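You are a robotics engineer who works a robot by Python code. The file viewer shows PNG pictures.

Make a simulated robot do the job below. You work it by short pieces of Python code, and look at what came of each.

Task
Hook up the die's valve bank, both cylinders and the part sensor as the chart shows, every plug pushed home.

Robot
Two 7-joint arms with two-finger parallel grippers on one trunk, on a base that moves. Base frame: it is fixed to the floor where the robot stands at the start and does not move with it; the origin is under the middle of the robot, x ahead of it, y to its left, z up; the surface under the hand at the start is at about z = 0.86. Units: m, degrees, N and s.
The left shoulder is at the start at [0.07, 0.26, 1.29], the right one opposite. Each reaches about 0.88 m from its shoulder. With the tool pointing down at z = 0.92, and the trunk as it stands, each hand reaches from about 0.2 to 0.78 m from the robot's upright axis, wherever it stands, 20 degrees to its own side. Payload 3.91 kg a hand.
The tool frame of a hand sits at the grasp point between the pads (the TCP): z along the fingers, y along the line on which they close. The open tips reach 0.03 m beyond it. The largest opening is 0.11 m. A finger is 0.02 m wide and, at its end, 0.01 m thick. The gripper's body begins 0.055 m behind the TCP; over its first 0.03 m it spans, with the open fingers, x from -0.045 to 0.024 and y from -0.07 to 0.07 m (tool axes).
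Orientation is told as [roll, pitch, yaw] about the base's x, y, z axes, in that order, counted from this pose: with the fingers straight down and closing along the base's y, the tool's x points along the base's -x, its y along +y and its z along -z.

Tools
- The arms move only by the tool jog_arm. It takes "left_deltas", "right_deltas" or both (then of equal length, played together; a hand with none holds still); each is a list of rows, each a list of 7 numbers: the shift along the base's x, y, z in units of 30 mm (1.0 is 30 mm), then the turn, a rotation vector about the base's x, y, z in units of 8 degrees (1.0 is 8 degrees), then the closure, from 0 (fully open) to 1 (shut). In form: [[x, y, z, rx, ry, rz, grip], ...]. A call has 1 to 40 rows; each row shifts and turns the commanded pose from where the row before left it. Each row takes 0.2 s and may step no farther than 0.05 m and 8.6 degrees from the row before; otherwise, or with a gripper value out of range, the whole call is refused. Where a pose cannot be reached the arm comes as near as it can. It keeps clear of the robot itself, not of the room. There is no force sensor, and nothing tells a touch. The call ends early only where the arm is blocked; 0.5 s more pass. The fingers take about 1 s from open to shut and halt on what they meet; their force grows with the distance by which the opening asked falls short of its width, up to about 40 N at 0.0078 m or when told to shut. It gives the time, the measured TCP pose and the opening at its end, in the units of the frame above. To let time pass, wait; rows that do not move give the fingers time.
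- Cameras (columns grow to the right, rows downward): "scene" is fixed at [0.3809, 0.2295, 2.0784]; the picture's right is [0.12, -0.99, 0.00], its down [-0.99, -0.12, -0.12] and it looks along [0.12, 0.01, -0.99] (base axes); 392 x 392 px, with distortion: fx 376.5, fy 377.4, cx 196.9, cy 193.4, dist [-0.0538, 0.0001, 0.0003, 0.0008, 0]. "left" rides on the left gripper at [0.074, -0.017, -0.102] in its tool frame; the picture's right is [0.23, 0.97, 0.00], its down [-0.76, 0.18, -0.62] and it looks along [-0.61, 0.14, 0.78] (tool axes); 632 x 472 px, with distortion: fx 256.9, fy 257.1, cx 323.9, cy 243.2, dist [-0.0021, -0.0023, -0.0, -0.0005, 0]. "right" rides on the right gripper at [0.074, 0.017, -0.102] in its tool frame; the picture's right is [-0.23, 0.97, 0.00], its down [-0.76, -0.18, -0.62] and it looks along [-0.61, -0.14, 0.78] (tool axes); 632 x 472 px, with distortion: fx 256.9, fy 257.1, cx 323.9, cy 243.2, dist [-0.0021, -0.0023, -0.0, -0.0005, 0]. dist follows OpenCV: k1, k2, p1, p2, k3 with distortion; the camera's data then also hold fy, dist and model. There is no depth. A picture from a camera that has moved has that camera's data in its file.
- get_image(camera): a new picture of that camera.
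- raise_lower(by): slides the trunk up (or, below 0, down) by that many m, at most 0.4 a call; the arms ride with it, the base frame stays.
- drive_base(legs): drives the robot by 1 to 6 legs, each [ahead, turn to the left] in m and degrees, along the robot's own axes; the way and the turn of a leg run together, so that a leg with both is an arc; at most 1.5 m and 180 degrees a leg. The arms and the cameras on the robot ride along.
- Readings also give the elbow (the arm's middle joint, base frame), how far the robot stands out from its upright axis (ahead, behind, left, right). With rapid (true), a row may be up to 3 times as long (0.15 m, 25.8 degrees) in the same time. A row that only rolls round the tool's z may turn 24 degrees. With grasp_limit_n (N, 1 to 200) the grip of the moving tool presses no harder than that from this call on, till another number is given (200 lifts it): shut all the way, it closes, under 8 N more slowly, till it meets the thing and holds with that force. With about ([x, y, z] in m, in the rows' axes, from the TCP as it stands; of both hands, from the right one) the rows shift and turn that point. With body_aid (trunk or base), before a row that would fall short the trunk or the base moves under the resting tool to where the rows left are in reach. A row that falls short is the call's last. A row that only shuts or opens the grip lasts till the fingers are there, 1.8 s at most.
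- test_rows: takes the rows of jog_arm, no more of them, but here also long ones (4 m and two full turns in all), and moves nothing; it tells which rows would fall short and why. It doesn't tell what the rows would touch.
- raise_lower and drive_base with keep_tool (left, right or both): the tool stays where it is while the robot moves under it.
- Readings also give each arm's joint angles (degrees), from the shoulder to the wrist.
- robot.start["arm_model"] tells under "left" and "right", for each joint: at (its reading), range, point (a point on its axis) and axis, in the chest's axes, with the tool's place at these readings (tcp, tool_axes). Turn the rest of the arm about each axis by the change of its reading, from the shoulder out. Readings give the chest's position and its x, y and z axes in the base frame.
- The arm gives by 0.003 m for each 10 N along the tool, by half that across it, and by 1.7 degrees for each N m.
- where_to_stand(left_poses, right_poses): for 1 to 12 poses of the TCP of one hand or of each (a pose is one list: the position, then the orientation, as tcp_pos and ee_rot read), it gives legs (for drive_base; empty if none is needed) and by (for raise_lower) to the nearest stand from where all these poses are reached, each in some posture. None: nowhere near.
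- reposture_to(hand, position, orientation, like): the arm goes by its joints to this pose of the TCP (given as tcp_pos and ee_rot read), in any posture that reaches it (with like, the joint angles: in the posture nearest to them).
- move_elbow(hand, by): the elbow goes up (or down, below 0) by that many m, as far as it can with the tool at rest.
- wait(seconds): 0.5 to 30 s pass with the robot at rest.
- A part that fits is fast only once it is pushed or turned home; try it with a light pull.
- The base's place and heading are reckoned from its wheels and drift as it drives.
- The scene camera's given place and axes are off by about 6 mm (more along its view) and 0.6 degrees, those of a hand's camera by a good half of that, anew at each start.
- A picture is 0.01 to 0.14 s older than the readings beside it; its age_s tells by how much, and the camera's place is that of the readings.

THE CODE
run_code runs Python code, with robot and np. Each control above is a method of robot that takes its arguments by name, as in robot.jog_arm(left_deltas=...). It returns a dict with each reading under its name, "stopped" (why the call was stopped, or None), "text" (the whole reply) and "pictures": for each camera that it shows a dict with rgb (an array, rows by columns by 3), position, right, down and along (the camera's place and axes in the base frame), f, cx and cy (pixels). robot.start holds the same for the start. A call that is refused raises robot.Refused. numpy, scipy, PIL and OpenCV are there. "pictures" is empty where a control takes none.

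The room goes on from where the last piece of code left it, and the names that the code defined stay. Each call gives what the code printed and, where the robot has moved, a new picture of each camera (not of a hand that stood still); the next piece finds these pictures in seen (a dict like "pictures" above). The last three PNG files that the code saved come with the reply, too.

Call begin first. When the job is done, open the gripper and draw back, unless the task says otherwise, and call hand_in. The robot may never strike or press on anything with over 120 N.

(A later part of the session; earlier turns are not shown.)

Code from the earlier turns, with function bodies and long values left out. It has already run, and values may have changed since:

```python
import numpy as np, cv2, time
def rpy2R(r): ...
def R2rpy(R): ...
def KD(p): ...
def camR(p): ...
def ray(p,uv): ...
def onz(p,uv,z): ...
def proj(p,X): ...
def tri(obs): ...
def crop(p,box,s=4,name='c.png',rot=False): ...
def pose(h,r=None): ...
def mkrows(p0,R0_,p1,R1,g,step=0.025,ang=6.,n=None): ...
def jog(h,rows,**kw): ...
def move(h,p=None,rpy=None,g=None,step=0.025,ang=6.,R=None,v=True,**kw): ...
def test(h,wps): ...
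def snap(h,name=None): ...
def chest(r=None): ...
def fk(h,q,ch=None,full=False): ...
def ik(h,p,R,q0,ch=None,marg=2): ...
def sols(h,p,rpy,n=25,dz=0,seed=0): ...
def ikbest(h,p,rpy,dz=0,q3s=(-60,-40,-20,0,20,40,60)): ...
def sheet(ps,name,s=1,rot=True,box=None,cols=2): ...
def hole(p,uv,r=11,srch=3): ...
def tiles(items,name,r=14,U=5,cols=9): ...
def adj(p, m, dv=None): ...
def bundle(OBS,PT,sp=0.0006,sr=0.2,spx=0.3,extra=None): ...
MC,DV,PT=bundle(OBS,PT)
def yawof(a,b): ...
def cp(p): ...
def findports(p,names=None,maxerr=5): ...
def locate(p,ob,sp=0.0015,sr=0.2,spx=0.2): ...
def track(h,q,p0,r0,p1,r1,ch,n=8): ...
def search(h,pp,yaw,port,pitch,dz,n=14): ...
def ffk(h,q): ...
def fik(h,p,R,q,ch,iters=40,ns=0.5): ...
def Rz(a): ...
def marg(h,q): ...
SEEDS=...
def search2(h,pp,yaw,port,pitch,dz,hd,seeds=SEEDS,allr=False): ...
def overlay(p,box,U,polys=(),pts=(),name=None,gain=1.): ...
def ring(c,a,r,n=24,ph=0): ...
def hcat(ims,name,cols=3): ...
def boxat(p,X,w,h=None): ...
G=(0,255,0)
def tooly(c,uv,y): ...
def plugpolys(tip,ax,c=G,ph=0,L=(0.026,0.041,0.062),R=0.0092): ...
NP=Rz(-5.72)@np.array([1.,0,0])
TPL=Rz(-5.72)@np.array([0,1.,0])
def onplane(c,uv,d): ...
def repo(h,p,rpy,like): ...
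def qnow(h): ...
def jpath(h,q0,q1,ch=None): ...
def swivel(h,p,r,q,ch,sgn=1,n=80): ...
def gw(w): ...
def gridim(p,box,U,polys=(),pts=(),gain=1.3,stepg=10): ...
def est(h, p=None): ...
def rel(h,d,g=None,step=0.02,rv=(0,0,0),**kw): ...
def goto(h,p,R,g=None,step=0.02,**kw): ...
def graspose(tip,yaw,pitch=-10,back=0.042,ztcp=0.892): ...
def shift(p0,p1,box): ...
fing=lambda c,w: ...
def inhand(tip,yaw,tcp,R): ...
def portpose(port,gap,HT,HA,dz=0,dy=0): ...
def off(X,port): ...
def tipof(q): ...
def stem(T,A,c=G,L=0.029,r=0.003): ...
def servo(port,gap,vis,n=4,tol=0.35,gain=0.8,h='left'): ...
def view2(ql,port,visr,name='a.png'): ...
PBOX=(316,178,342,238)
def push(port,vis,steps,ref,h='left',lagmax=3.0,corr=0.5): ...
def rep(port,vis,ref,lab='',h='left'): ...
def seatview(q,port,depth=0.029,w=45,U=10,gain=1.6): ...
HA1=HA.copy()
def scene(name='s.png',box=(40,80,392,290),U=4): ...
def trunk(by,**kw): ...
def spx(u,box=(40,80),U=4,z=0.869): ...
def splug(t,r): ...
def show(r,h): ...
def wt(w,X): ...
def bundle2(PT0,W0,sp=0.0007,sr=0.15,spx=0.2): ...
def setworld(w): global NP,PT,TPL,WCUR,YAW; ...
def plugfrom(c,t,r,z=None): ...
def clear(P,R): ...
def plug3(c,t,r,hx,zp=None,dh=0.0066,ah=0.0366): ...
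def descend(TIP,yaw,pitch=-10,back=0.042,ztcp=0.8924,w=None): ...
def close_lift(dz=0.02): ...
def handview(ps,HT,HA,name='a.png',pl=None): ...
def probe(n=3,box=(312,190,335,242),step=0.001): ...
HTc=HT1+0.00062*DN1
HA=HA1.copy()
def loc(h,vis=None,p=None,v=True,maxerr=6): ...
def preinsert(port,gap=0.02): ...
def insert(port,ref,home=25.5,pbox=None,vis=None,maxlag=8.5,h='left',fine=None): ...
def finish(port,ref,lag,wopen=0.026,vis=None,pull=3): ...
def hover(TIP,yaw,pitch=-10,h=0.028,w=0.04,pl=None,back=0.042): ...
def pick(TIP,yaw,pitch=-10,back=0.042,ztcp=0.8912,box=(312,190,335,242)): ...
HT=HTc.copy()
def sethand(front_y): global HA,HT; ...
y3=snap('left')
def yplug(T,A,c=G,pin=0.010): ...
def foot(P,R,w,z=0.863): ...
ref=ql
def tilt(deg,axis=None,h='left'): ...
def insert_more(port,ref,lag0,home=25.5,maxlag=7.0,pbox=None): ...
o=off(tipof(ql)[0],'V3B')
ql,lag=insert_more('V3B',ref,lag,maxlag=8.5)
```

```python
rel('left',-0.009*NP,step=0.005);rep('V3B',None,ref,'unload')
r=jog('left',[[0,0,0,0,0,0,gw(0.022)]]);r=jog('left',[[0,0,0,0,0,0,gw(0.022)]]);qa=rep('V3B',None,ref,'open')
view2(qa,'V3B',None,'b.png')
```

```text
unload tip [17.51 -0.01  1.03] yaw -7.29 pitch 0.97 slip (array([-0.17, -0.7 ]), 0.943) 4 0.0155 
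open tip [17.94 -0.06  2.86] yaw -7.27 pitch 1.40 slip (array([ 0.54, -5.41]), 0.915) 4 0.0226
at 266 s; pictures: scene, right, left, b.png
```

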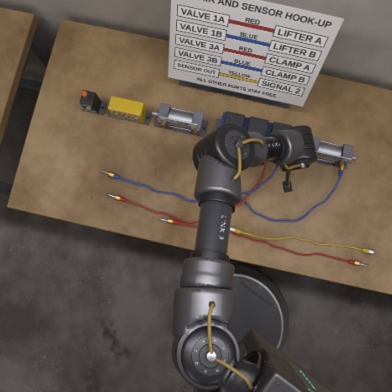

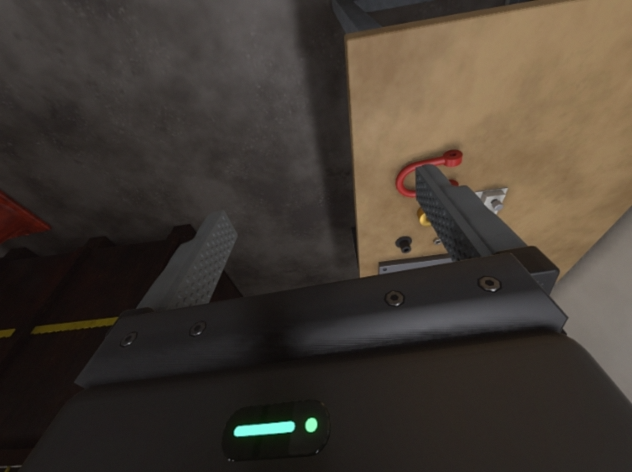

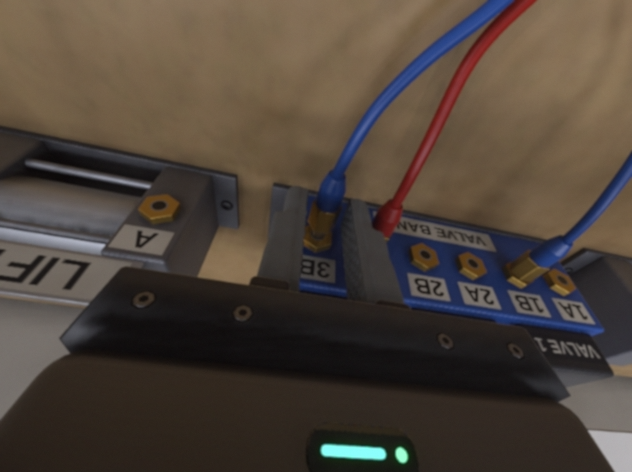

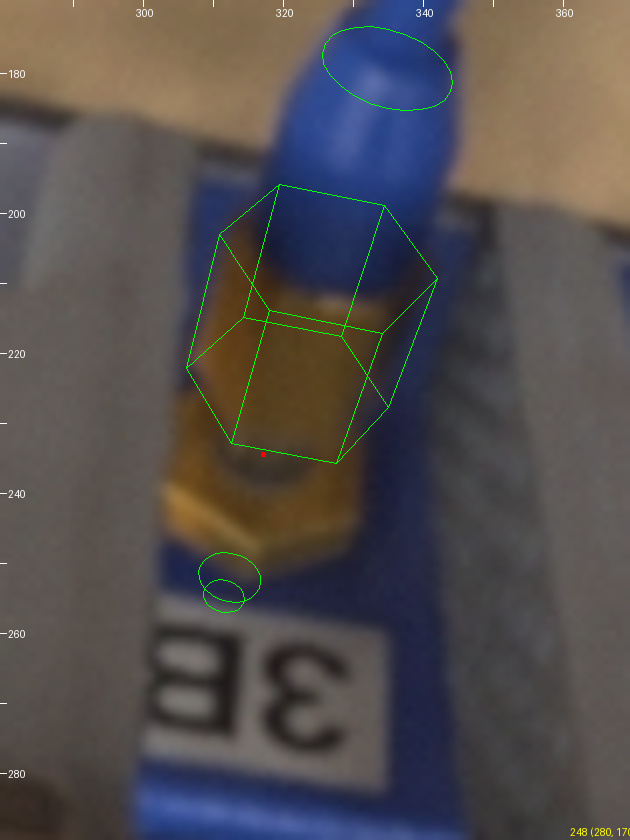

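```python
tilt(1.3);q=rep('V3B',None,ref,'tilt back')
ql=servo('V3B',-0.0165,None,n=4,tol=0.5,gain=0.7)
r=jog('left',[[0,0,0,0,0,0,1.0]]);r=jog('left',[[0,0,0,0,0,0,1.0]]*2);ql=rep('V3B',None,ref,'closed')
view2(ql,'V3B',None)
```

```text
tilt back tip [18.07 -0.09  1.19] yaw -7.26 pitch 0.13 slip (array([ 0.79, -4.83]), 0.912) 4 0.0226 
tip [18.07 -0.09  1.17] yaw -7.26 pitch 0.13 4
tip [17.07 -0.5   0.12] yaw -7.30 pitch 0.17 4
tip [16.21 -0.99  0.41] yaw -7.29 pitch 0.14 4
tip [16.01  0.31 -0.83] yaw -7.24 pitch 0.20 4
tip [17.1  0.4  0. ]
closed tip [17.34  0.27 -0.05] yaw -7.26 pitch 0.31 slip (array([-0.11, -1.78]), 0.927) 4 0.0155
at 270 s; pictures: scene, left, a.png
```

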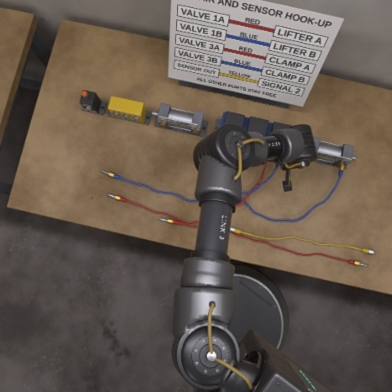

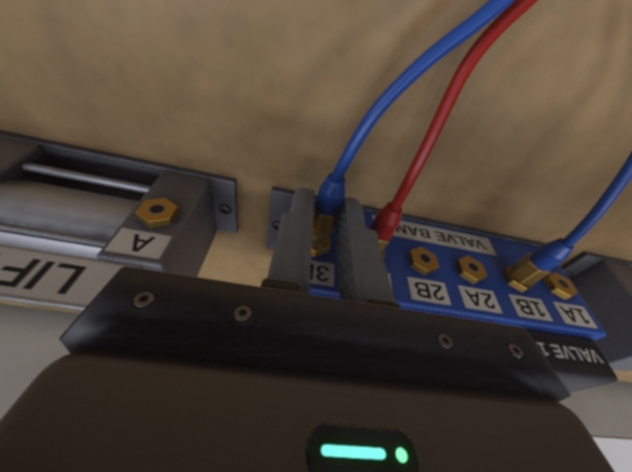

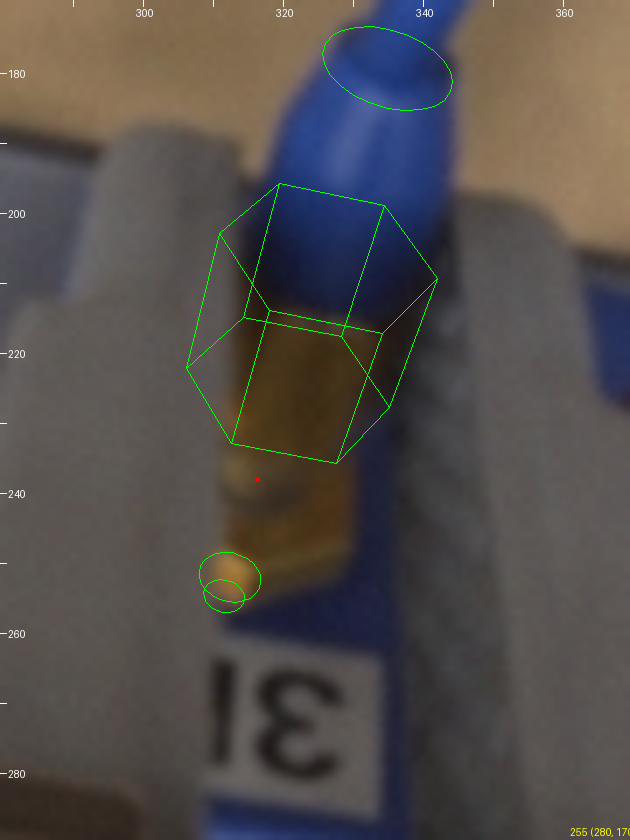

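```python
sethand(233.8);ref=ql
ql,lag=insert_more('V3B',ref,0,maxlag=7.5);view2(ql,'V3B',None)
```

```text
cmd 1.5 tip [16.08  0.28 -0.04] lag 1.5 yaw -7.28 pitch 0.26 slip (array([-0.03, -0.05]), 0.996) 4 
cmd 3.0 tip [16.07  0.28 -0.04] lag 3.0 yaw -7.33 pitch -0.12 slip (array([-0.05, -0.02]), 0.996) 4 
cmd 4.5 tip [16.11  0.26  0.  ] lag 4.5 yaw -7.40 pitch -0.42 slip (array([-0.02, -0.03]), 0.995) 4 
cmd 6.0 tip [16.16  0.22  0.  ] lag 5.9 yaw -7.43 pitch -0.63 slip (array([-0.03, -0.07]), 0.995) 4 
cmd 7.5 tip [18.78  0.12 -0.02] lag 4.8 yaw -7.34 pitch -0.38 slip (array([-0.03, -0.42]), 0.984) 4 
cmd 9.0 tip [20.37  0.13 -0.08] lag 4.7 yaw -7.42 pitch -0.44 slip (array([ 0.18, -0.57]), 0.975) 4 
cmd 10.5 tip [22.03  0.08 -0.06] lag 4.6 yaw -7.43 pitch -0.36 slip (array([ 0.22, -0.64]), 0.962) 4 
cmd 12.0 tip [23.6   0.05 -0.17] lag 4.5 yaw -7.42 pitch -0.46 slip (array([ 0.25, -0.61]), 0.954) 4 
cmd 13.5 tip [24.45  0.06 -0.11] lag 5.2 yaw -7.42 pitch -0.35 slip (array([ 0.23, -0.66]), 0.943) 4 
cmd 15.0 tip [26.3   0.03 -0.16] lag 4.8 yaw -7.43 pitch -0.46 slip (array([ 0.44, -0.65]), 0.911) 4 
cmd 16.5 tip [26.39  0.06 -0.18] lag 6.2 yaw -7.47 pitch -0.55 slip (array([ 0.48, -0.77]), 0.911) 4 
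cmd 18.0 tip [26.45  0.01 -0.17] lag 7.7 yaw -7.45 pitch -0.60 slip (array([ 0.34, -0.69]), 0.914) 4
at 276 s; pictures: scene, left, a.png
```

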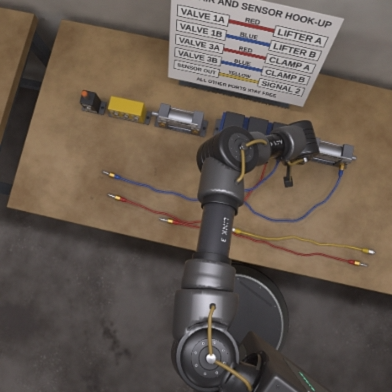

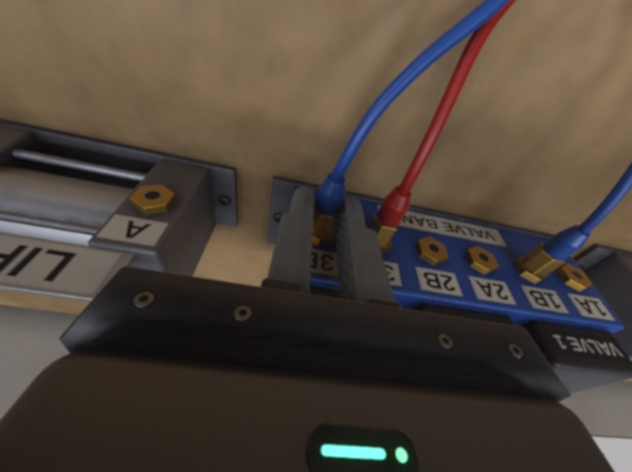

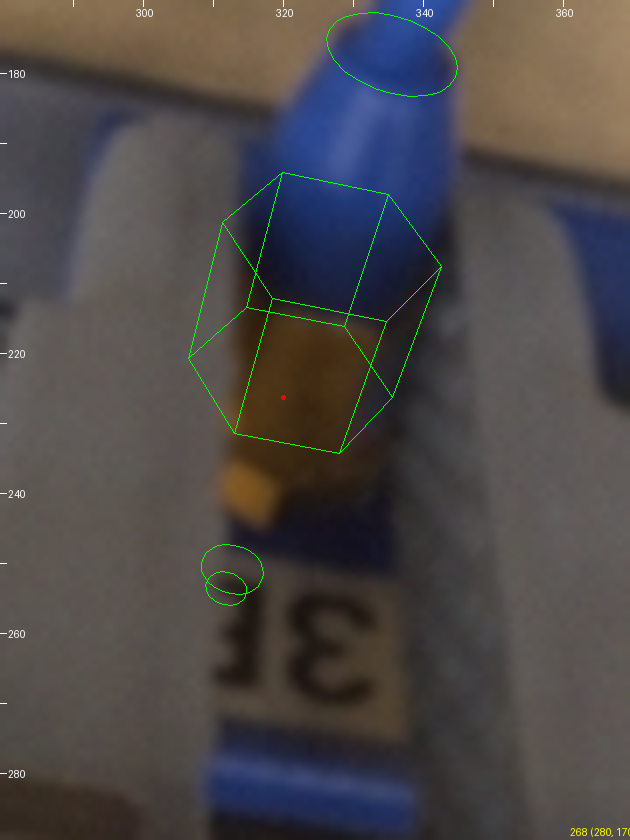

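```python
finish('V3B',ref,lag,wopen=0.023)
q=loc('left');hcat([seatview(q,'V3B',0.028,w=35),seatview(q,'V3A',0.028,w=35)],'b.png')
move('left',(0.50,-0.10,1.03),(0,-8,-50),g=gw(0.04))
move('left',(0.38,-0.26,0.99),(0,-10,-90))
TIP,yaw=plug3(cp(y3),(261.5,201),(276,112),(267,160))
c=hover(TIP,yaw,w=0.035)
P2,R2=portpose('LA',-0.035,HT,HA);P,R=graspose(TIP,yaw)
test('left',[(P,R2rpy(R)),(P+[0,0,0.09],R2rpy(R)),(P2-0.08*NP+[0,0,0.04],R2rpy(R2)),(P2,R2rpy(R2))])
```

```text
-7.7 tip [26.48  0.03 -0.09] yaw -7.27 pitch -0.04 slip (array([ 0.37, -0.75]), 0.914) 4 0.0155 
-3.0 tip [26.41  0.05  0.03] yaw -7.11 pitch 0.43 slip (array([ 0.33, -0.74]), 0.903) 4 0.0155 
3.0 tip [26.42  0.03 -0.04] yaw -7.16 pitch 0.06 slip (array([ 0.42, -0.71]), 0.915) 4 0.0155 
left t=279.3 pos [ 0.6686 -0.0211  0.9354] rot [0.0, -10.2, -7.2] w 0.0233 q [76.1, 32.5, -113.4, 74.4, -53.2, -12.9, 156.9] 
left t=281.3 pos [ 0.6503 -0.0163  0.9873] rot [0.0, -10.2, -7.2] w 0.0233 q [80.9, 36.5, -110.6, 85.9, -60.5, -15.4, 163.0] 
left loc ['CB', 'LA', 'V1A', 'V2A', 'V2B'] dv mm [ 0.5 -0.9  0.9] deg [-0.08 -0.01 -0.05] maxres 0.10
left t=283.6 pos [ 0.5001 -0.0981  1.0294] rot [0.1, -8.3, -50.2] w 0.0403 q [85.8, 26.4, -111.6, 109.0, -65.0, -18.4, 151.4] 
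left t=285.9 pos [ 0.3812 -0.2633  0.9887] rot [-0.2, -9.8, -89.4] w 0.0403 q [80.3, -0.8, -112.9, 88.7, -58.3, -13.9, 119.6] 
tip [ 0.3544 -0.3413  0.868 ] yaw -97.2 len 0.0622
tip via hex [ 0.3544 -0.3408  0.868 ]
clear (np.float64(0.2174), array([ 0.436, -0.266,  0.972]))
left t=287.2 pos [ 0.3572 -0.2943  0.921 ] rot [0.1, -10.2, -97.4] w 0.0353 q [73.4, -8.1, -118.4, 74.1, -51.0, -12.1, 106.0] 
every row is in reach
at 287 s; pictures: scene, left, b.png, a.png
```

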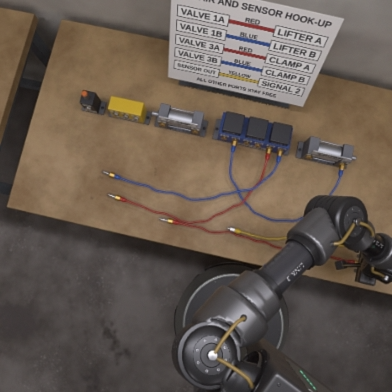

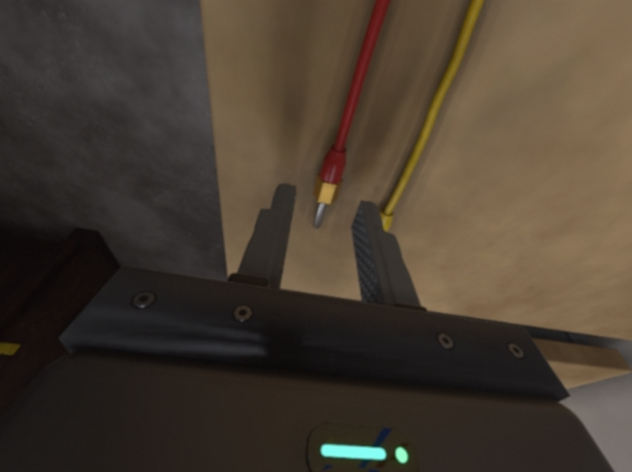

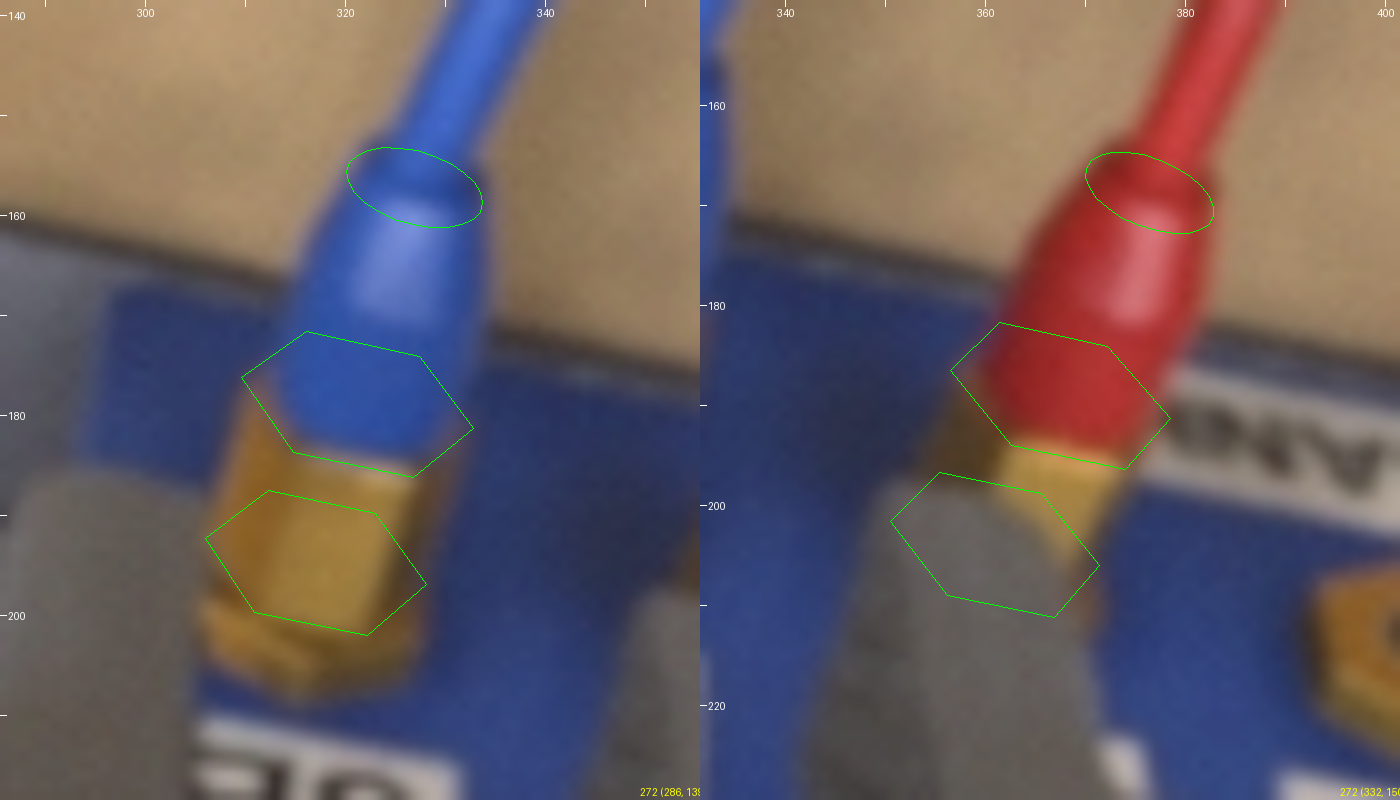

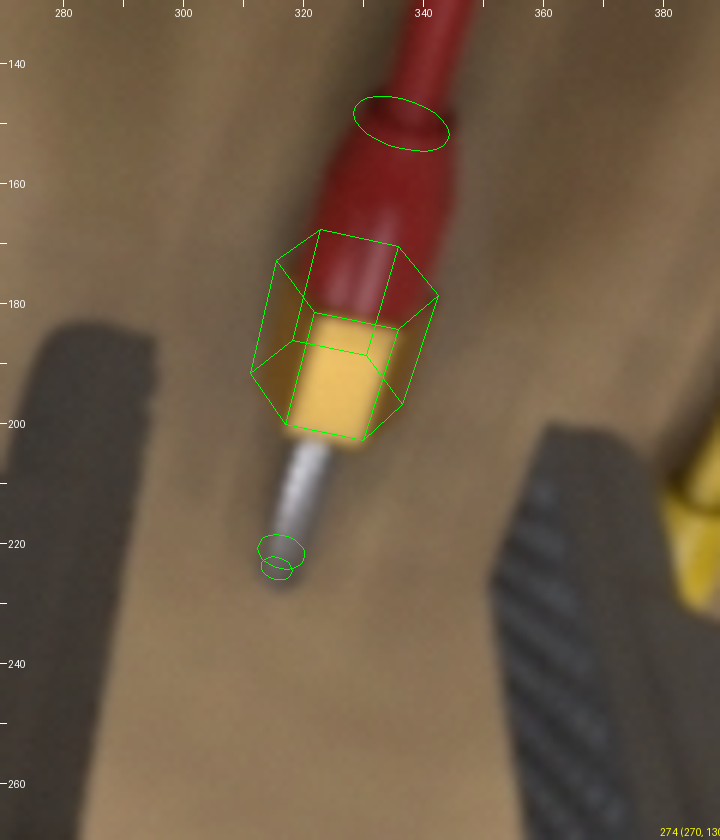

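```python
TIP,yaw=plug3(c,(316,225),(338,148.5),(326.5,193))
pd=pick(TIP,yaw,back=0.0435,ztcp=0.891)
pa,pb,pc=close_lift()
handview([pa,pb,pc],HTc,HA1)
```

```text
tip [ 0.3548 -0.3415  0.868 ] yaw -97.4 len 0.0639
tip via hex [ 0.3546 -0.3419  0.868 ]
left t=288.2 pos [ 0.3626 -0.2942  0.8963] rot [0.1, -10.3, -97.4] w 0.0353 q [70.6, -8.8, -119.7, 69.2, -48.7, -11.5, 102.6] 
left t=289.4 pos [ 0.3601 -0.2944  0.8913] rot [0.1, -10.3, -97.4] w 0.0353 q [70.7, -9.4, -121.4, 68.8, -47.4, -10.8, 103.4] 
at [ 0.3606 -0.2948  0.8915] target [ 0.3621 -0.2951  0.891 ]
down [ 0.3602 -0.2951  0.8912] (array([-0.01, -0.04]), 0.999)
down [ 0.3602 -0.295   0.8911] (array([-0.12, -0.09]), 0.999)
left t=292.0 pos [ 0.3608 -0.2949  0.8911] rot [0.0, -10.3, -97.4] w 0.0153 q [70.7, -9.4, -121.4, 68.6, -47.4, -10.6, 103.2] 
left t=293.0 pos [ 0.3599 -0.2945  0.9093] rot [0.0, -10.3, -97.4] w 0.0153 q [72.6, -8.5, -119.6, 72.1, -49.5, -11.3, 104.9] 
vs first grasp (array([ 0.99, -1.93]), 0.963) lift slip (array([0.11, 0.11]), 0.986)
at 293 s; pictures: scene, left, a.png
```

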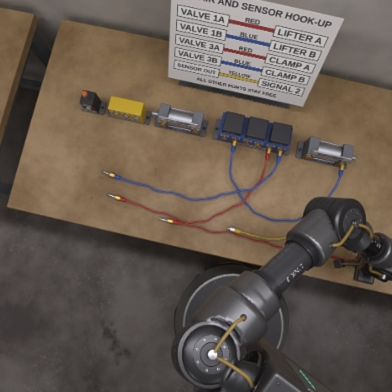

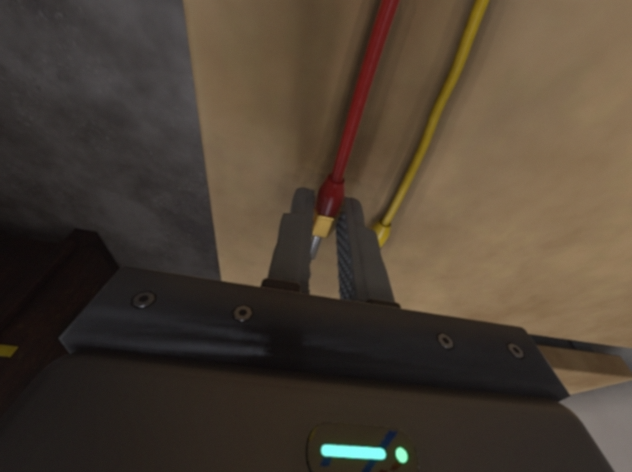

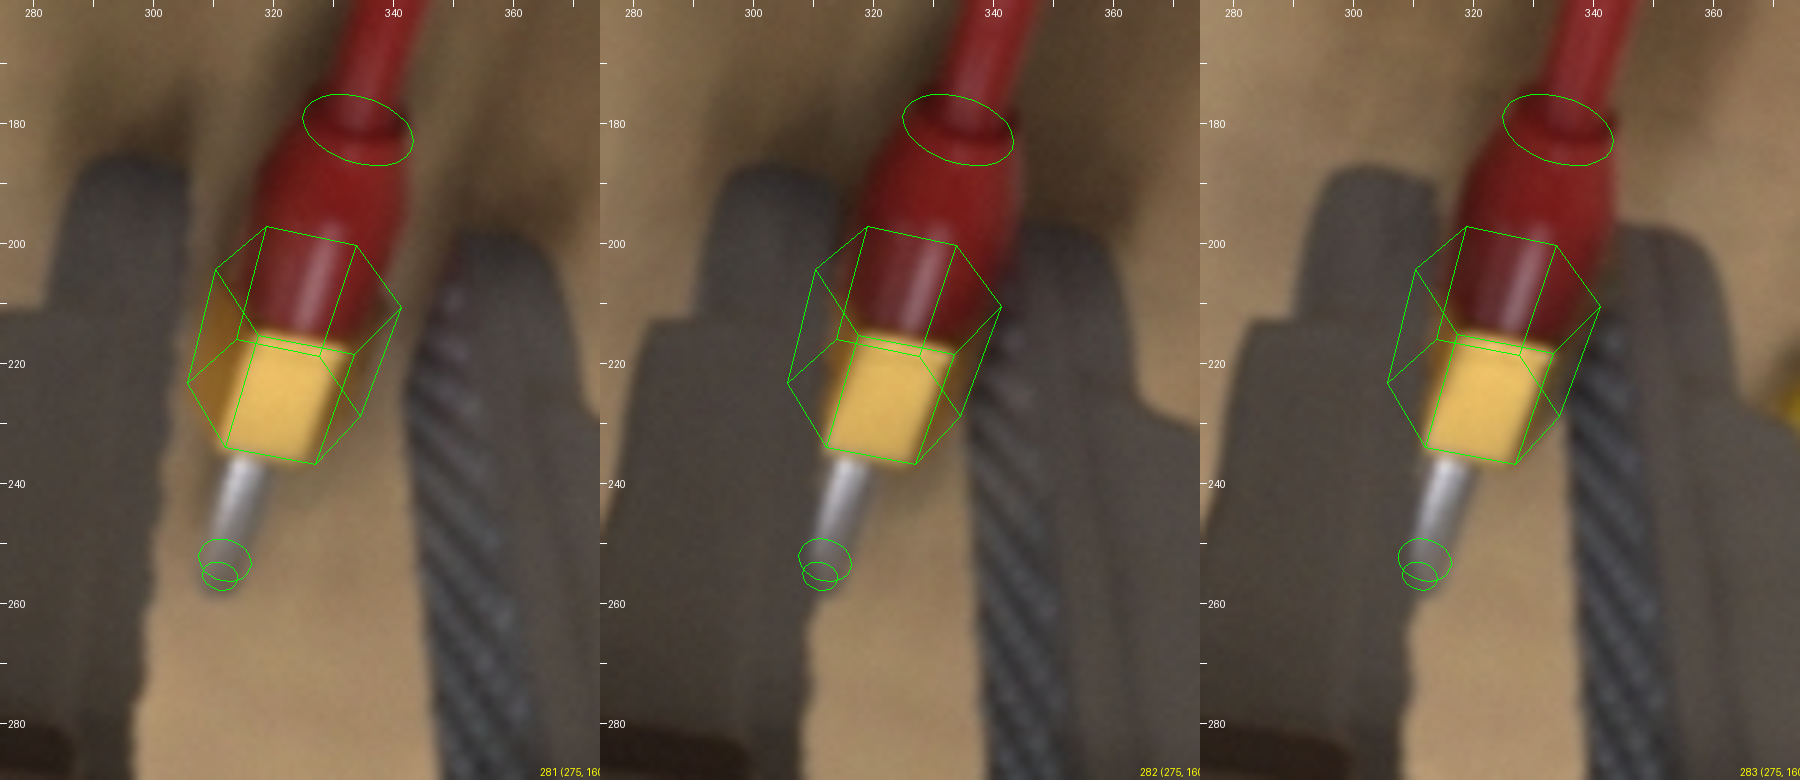

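```python
sethand(235.6)
move('left',(0.375,-0.285,0.99),(0,-10,-90))
move('left',(0.47,-0.24,1.02),(0,-10,-60))
move('left',(0.56,-0.15,0.98),(0,-10,-25))
P,R=portpose('LA',0.022,HT,HA);goto('left',P+[0,0,0.0],R)
p=snap('left');c=cp(p)
overlay(c,(0,120,632,340),2,pts=[(PT[k],G) for k in PT if (PT[k]-c['position'])@c['along']>0.05],name='a.png',gain=1.3)
```

```text
left t=294.4 pos [ 0.374  -0.284   0.9923] rot [0.1, -9.8, -89.9] w 0.0153 q [80.8, -3.9, -112.6, 85.3, -58.8, -12.4, 119.4] 
left t=296.1 pos [ 0.4728 -0.2404  1.0192] rot [-0.2, -10.0, -60.2] w 0.0153 q [83.2, 7.3, -108.4, 87.1, -64.0, -13.4, 140.1] 
left t=297.7 pos [ 0.5597 -0.1513  0.9786] rot [0.1, -10.2, -24.9] w 0.0153 q [78.0, 19.1, -106.9, 84.6, -64.9, -19.1, 160.9] 
left t=299.2 pos [ 0.6055 -0.1059  0.9333] rot [0.2, -10.1, -7.3] w 0.0153 q [71.8, 22.6, -104.4, 74.3, -62.3, -20.3, 164.7]
at 299 s; pictures: scene, left, a.png
```

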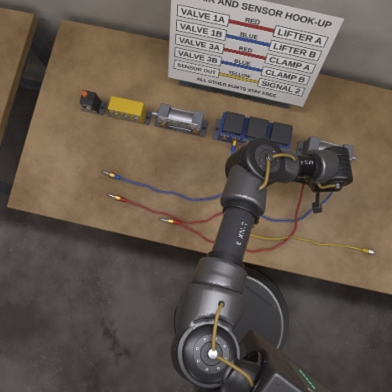

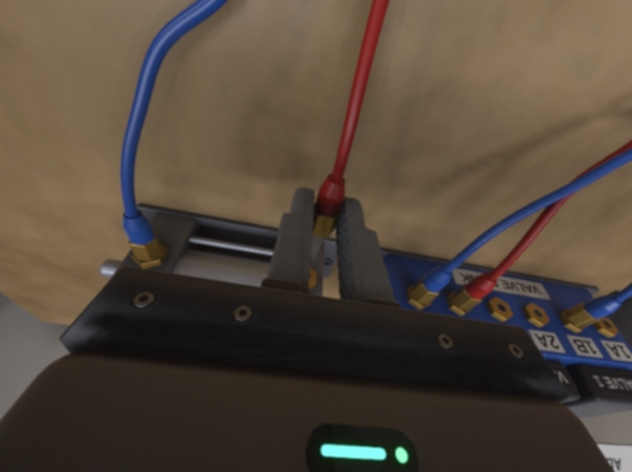

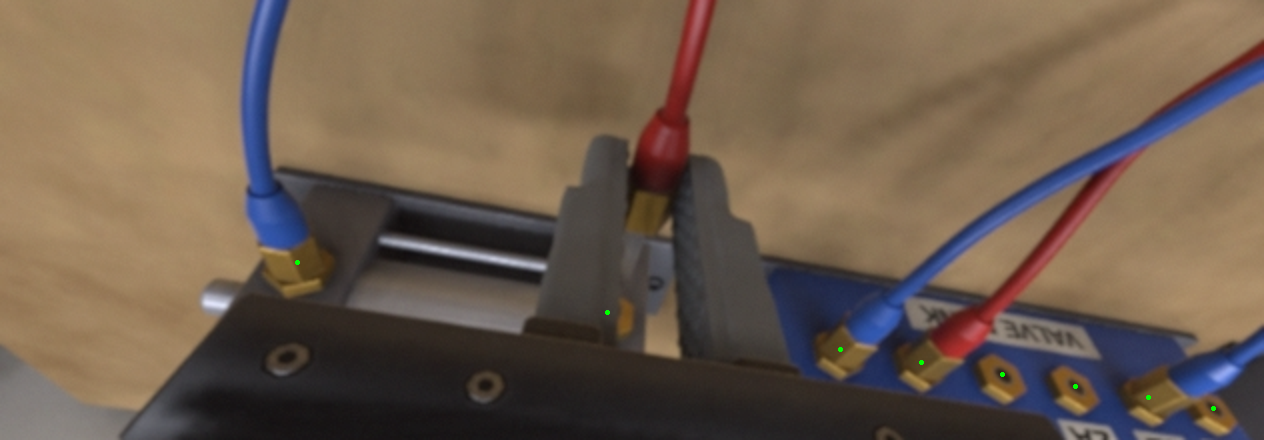

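```python
P,R=portpose('LA',0.012,HT,HA,dy=-0.006);goto('left',P,R)
p=snap('left')
qa=loc('left',['V2B','V2A'],p);qb=loc('left',['V2B','V2A','LA'],p);qc=loc('left',['V2B','V2A','V1A','LA'],p)
for q in (qa,qb,qc): print(off(tipof(q)[0],'LA'),R2rpy(q['R']))
tiles([(p,u,k) for k,u in qc['ob'].items()],'b.png');view2(qb,'LA',None)
```

```text
left t=299.8 pos [ 0.6179 -0.1173  0.9326] rot [0.1, -10.0, -7.4] w 0.0153 q [72.0, 20.9, -104.2, 69.7, -61.9, -18.4, 162.2] 
left loc ['V2B', 'V2A'] dv mm [-0.   0.3 -0.3] deg [-0.07  0.01  0.02] maxres 0.08
left loc ['V2B', 'V2A', 'LA'] dv mm [-0.5 -0.2  0. ] deg [-0.07  0.01  0.01] maxres 0.12
left loc ['V2B', 'V2A', 'LA'] dv mm [-0.5 -0.2  0. ] deg [-0.07  0.01  0.01] maxres 0.12
[-11.56  -7.71  -0.48] [ 0.0777 -9.91   -7.4343]
[-11.99  -8.31  -0.18] [ 0.0786 -9.9122 -7.4397]
[-11.99  -8.31  -0.18] [ 0.0786 -9.9122 -7.4397]
at 300 s; pictures: scene, left, b.png, a.png
```

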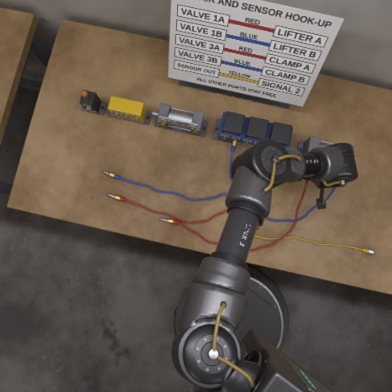

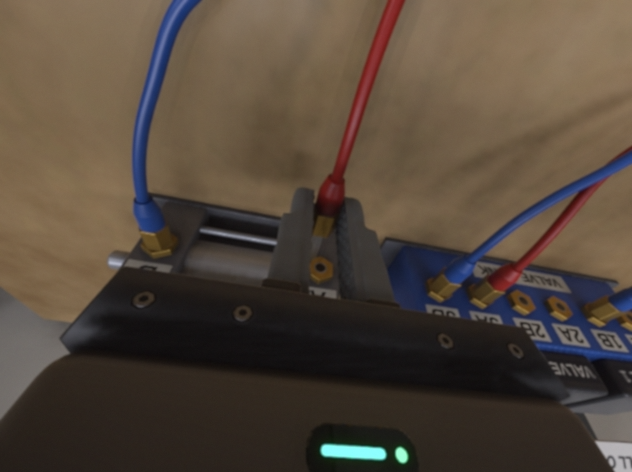

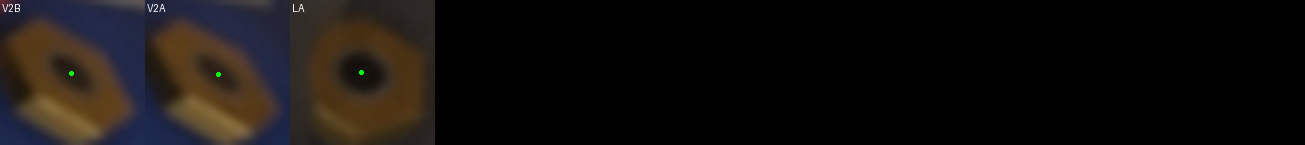

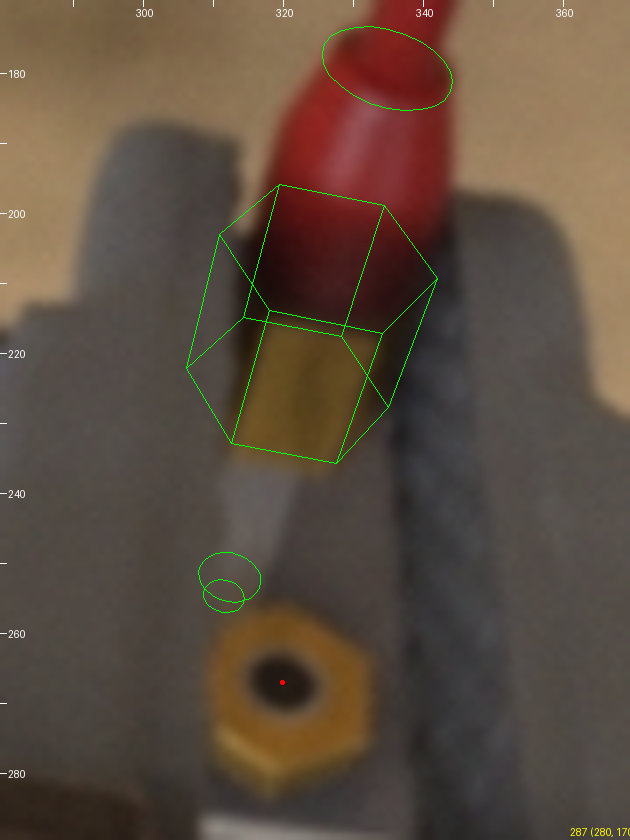

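```python
rel('left',0.007*NP+0.0077*TPL+[0,0,0.0002],step=0.005)
VA=['V2B','V2A']
ql=servo('LA',0.004,VA,n=3,tol=0.7,gain=0.5);view2(ql,'LA',None,'b.png');ref=ql
ql,lag=insert('LA',ref,vis=VA);view2(ql,'LA',None)
```

```text
tip [-2.54  1.96 -0.44] yaw -6.84 pitch -0.25 2
tip [-4.53  1.28  0.21] yaw -6.92 pitch -0.23 2
tip [-4.12 -0.03  0.1 ] yaw -6.88 pitch -0.16 2
cmd 2.5 tip [-2.13 -0.5   0.84] lag 0.5 yaw -6.93 pitch -0.18 slip (array([ 0.  , -0.01]), 0.998) 2 0.10 
cmd 5.0 tip [0.57 0.63 0.17] lag 0.3 yaw -6.82 pitch -0.15 slip (array([-0.01, -0.01]), 0.997) 2 0.04 
cmd 7.5 tip [2.53 0.49 0.08] lag 0.8 yaw -6.79 pitch -0.31 slip (array([ 0.01, -0.12]), 0.995) 2 0.03 
cmd 10.0 tip [5.55 0.48 0.34] lag 0.3 yaw -6.88 pitch -0.34 slip (array([-0.02,  0.  ]), 0.991) 2 0.12 
cmd 12.5 tip [ 7.65  0.92 -0.18] lag 0.7 yaw -7.05 pitch -0.76 slip (array([-0.02, -0.01]), 0.989) 2 0.11 
cmd 15.0 tip [8.42 0.54 0.23] lag 2.4 yaw -7.16 pitch -0.67 slip (array([-0.06,  0.01]), 0.985) 2 0.10 
cmd 17.5 tip [12.07  1.47 -0.68] lag 1.3 yaw -7.14 pitch -0.56 slip (array([-0.11, -0.04]), 0.979) 2 0.12 
cmd 20.0 tip [14.38  0.87 -0.28] lag 1.5 yaw -6.96 pitch -0.60 slip (array([-0.16, -0.09]), 0.968) 2 0.06 
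cmd 22.5 tip [15.27  0.87 -0.24] lag 3.1 yaw -7.00 pitch -0.67 slip (array([-0.16, -0.15]), 0.967) 2 0.07 
cmd 25.0 tip [16.25  1.05 -0.63] lag 4.6 yaw -6.98 pitch -0.87 slip (array([-0.16, -0.07]), 0.963) 2 0.13 
cmd 27.5 tip [17.7   1.48 -0.7 ] lag 5.6 yaw -6.86 pitch -1.03 slip (array([-0.17, -0.15]), 0.956) 2 0.11 
cmd 30.0 tip [21.41  1.   -0.59] lag 4.4 yaw -6.85 pitch -0.72 slip (array([-0.17, -0.49]), 0.912) 2 0.14 
cmd 32.5 tip [22.65  1.42 -0.7 ] lag 5.7 yaw -6.83 pitch -0.95 slip (array([-0.22, -0.38]), 0.907) 2 0.07 
cmd 34.0 tip [24.05  0.72 -0.45] lag 5.8 yaw -6.99 pitch -0.93 slip (array([ 0.03, -0.53]), 0.877) 2 0.07 
cmd 35.5 tip [26.18  1.23 -0.92] lag 5.2 yaw -6.93 pitch -0.91 slip (array([-0.21, -0.47]), 0.854) 2 0.06 
cmd 37.0 tip [27.67  1.1  -0.6 ] lag 5.2 yaw -6.88 pitch -0.81 slip (array([-0.19, -0.34]), 0.812) 2 0.03 
cmd 38.5 tip [27.71  1.11 -0.59] lag 6.6 yaw -6.92 pitch -0.87 slip (array([-0.21, -0.39]), 0.811) 2 0.04 
cmd 40.0 tip [27.4   0.58 -0.4 ] lag 8.4 yaw -6.97 pitch -1.04 slip (array([-0.24, -0.41]), 0.813) 2 0.07
at 312 s; pictures: scene, left, b.png, a.png
```

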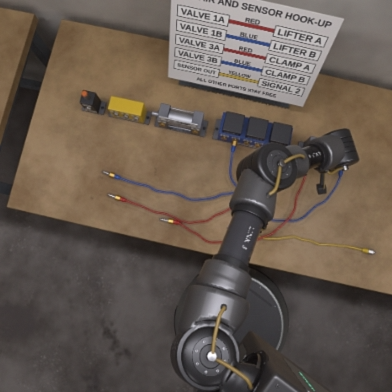

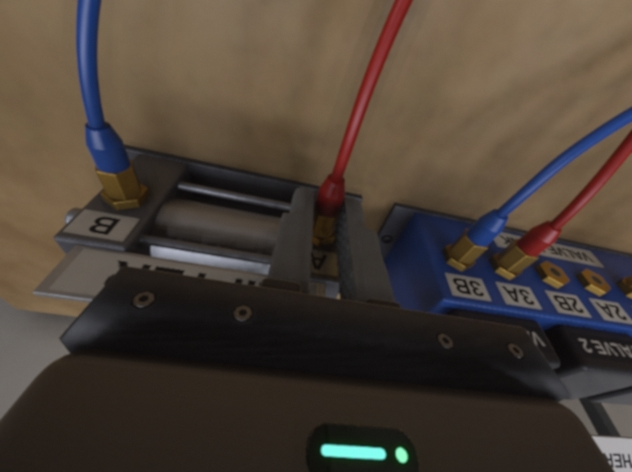

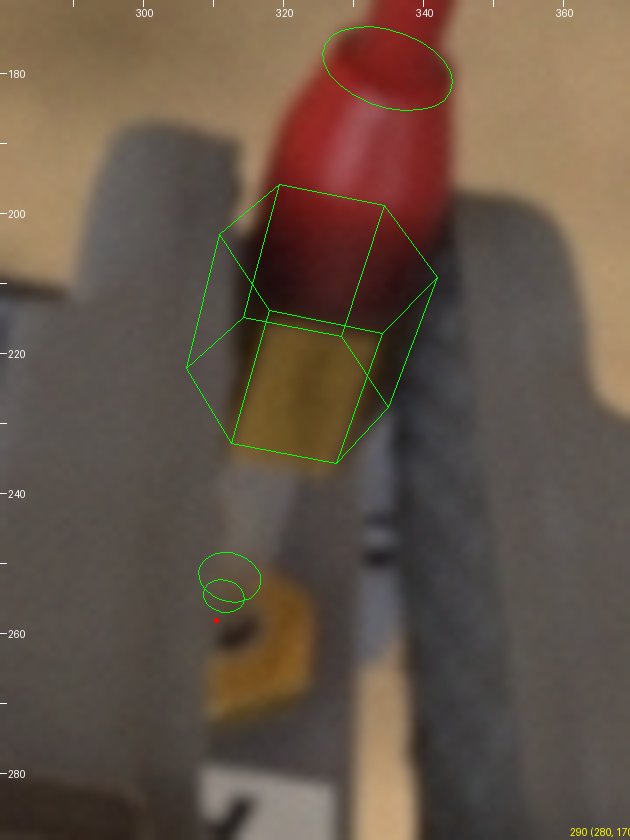

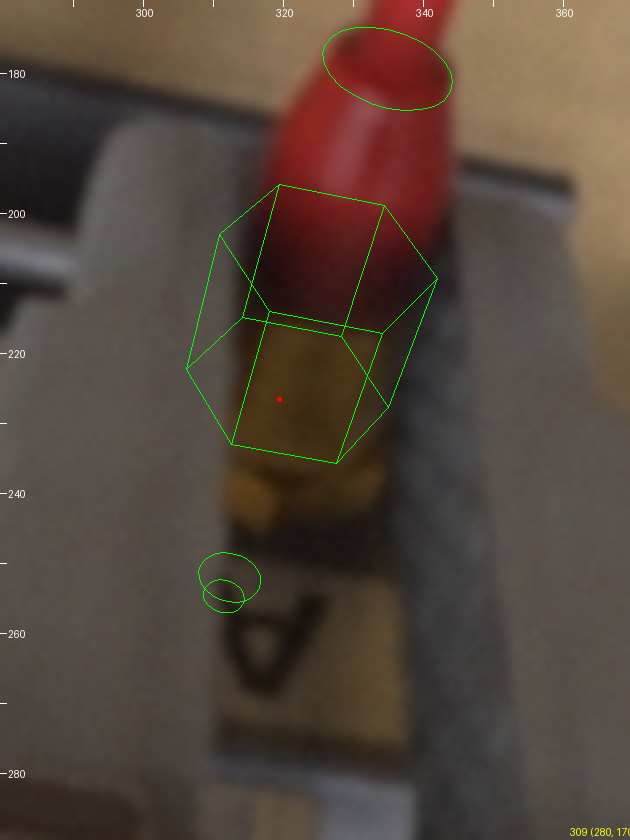

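```python
finish('LA',ref,lag,vis=VA)
q=loc('left',VA);hcat([seatview(q,'LA',0.028,w=35),seatview(q,'LB',0.028,w=35)],'b.png')
move('left',(0.50,-0.30,1.05),(0,-10,-70),g=gw(0.04))
sc=scene()
```

```text
-8.4 tip [27.34  0.27 -0.14] yaw -6.79 pitch -0.60 slip (array([-0.08, -0.39]), 0.799) 1 0.0153 
-3.0 tip [27.51  0.82 -0.66] yaw -6.62 pitch -0.25 slip (array([ 0.12, -0.56]), 0.789) 2 0.0153 
3.0 tip [27.62  1.   -0.74] yaw -6.71 pitch -0.34 slip (array([ 0.1 , -0.51]), 0.792) 2 0.0153 
left t=314.1 pos [ 0.6578 -0.1155  0.9349] rot [-0.3, -9.9, -7.2] w 0.0264 q [72.2, 19.7, -103.5, 59.5, -60.2, -13.8, 154.1] 
left t=316.9 pos [ 0.637  -0.1134  0.9866] rot [-0.2, -9.9, -7.2] w 0.0264 q [76.6, 23.5, -101.5, 72.6, -67.1, -16.3, 162.6] 
left loc ['V2B'] dv mm [-0.9  0.2 -0.6] deg [-0.02  0.03  0.05] maxres 0.02
left t=319.5 pos [ 0.5017 -0.3001  1.0489] rot [0.2, -10.1, -69.9] w 0.0406 q [85.3, 0.4, -105.5, 69.6, -65.2, -4.5, 121.1]
at 320 s; pictures: scene, left, b.png, s.png
```

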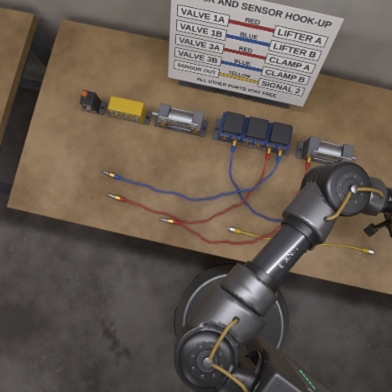

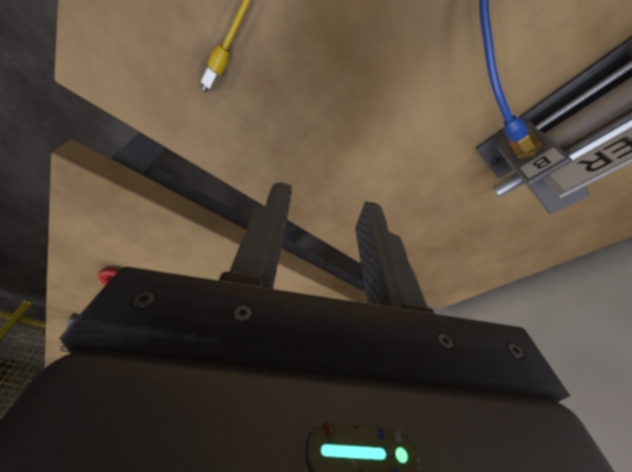

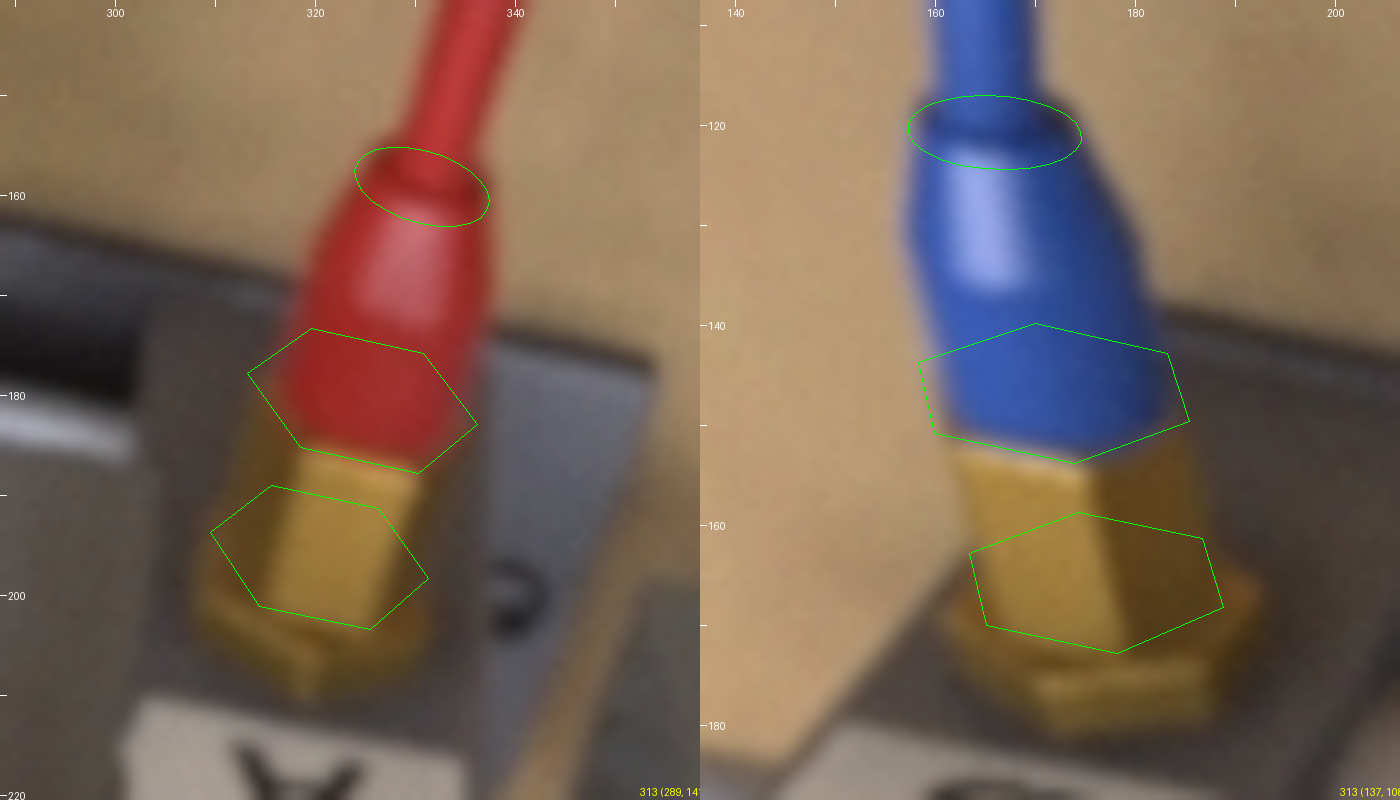

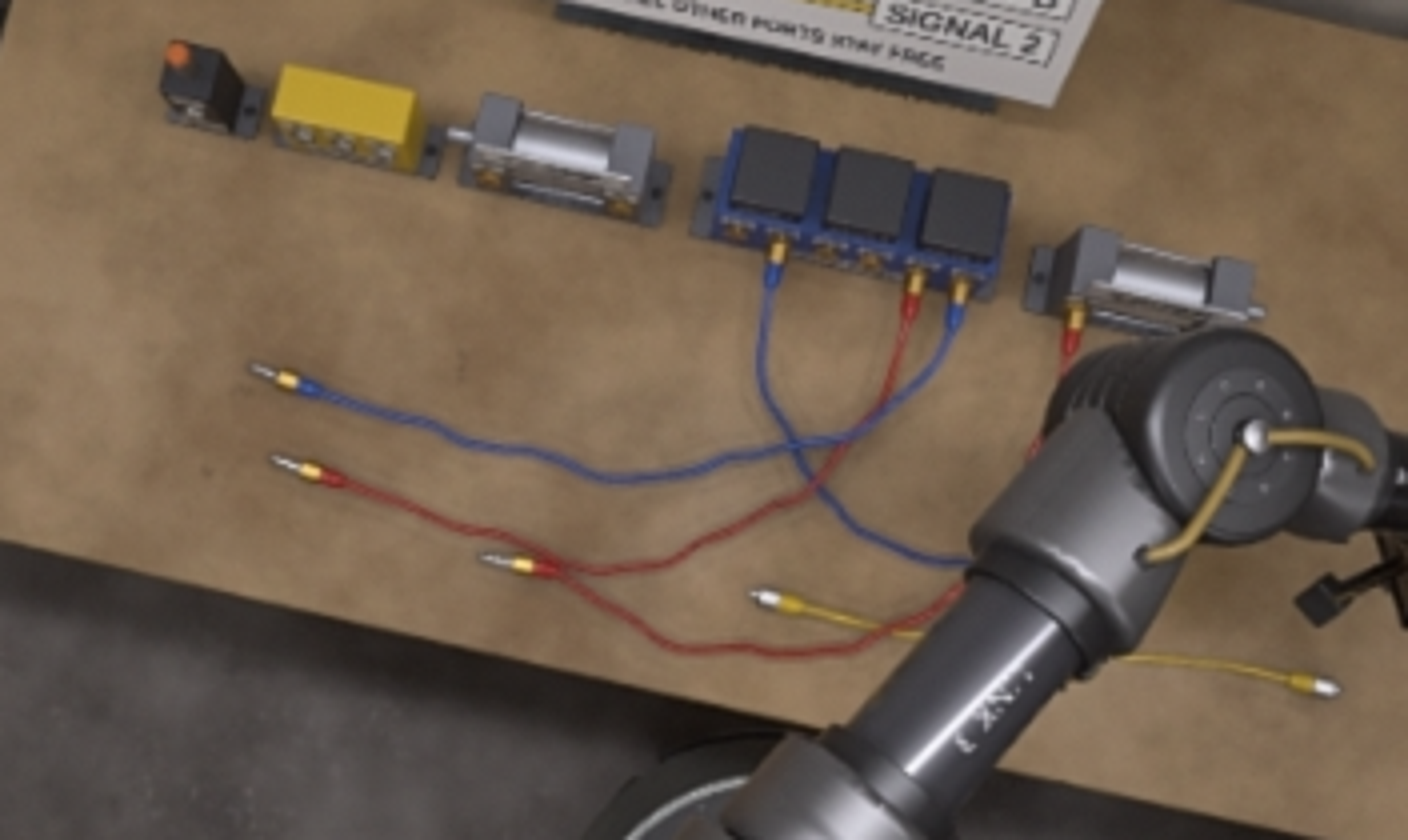

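```python
JJ=[]
for n,t,r,port in [('B1l',(249,368),(320,392),'CB'),('R1l',(271,459),(346,482),'CA'),('R2l',(479,555),(557,572),'V1A')]:
    a,y=splug(t,r);a=wt(WCUR,a);y+=np.degrees(WCUR[3]);print(n,a,y);JJ.append((n,a,y,port))
for n,a,y,port in JJ:
    pp=a-0.046*Rz(y)[:,0]
    for hd in (-31,-15,0):
        b=[]
        for dz in (0.05,0.13): b+=search2('left',pp,y,port,-10,dz,hd,SEEDS[3:5])
        print(n,hd,max(b) if b else None)
```

```text
B1l [0.5699 0.5522 0.8692] 77.00386213506417
R1l [0.4983 0.5246 0.8692] 78.80386213506416
R2l [0.4376 0.3479 0.8692] 83.50386213506417
B1l -31 (21, 0.13, -31, [2, 19, 63, 79, 3, -90, 41], [19, 12, 47, 81, -28, -94, 5], np.float64(1.07))
B1l -15 (26, 0.13, -15, [22, 17, 32, 64, 58, -83, -2], [31, 6, 14, 66, 24, -88, -30], np.float64(1.09))
B1l 0 (29, 0.13, 0, [27, 17, 13, 59, -8, -84, 66], [48, 6, -8, 36, -34, -71, 29], np.float64(1.11))
R1l -31 (21, 0.13, -31, [-4, 10, 64, 94, 11, -94, 36], [20, 21, 56, 71, -23, -91, -10], np.float64(1.05))
R1l -15 (21, 0.13, -15, [3, 13, 39, 90, 0, -94, 54], [33, 20, 27, 55, -33, -82, 9], np.float64(1.06))
R1l 0 (20, 0.13, 0, [20, 11, 5, 72, 64, -90, 7], [52, 6, 11, 27, 5, -70, -23], np.float64(1.08))
R2l -31 (16, 0.13, -31, [-21, 5, 26, 115, 23, -99, 69], [17, 8, 29, 86, -6, -95, 1], np.float64(1.05))
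R2l -15 (13, 0.13, -15, [-10, 11, 6, 109, 11, -102, 83], [29, 5, 9, 69, -21, -89, 20], np.float64(1.05))
R2l 0 (13, 0.13, 0, [4, 11, -11, 99, 6, -102, 88], [46, -2, -12, 41, -27, -75, 32], np.float64(1.05))
at 320 s; pictures: none, as the robot has not moved
```

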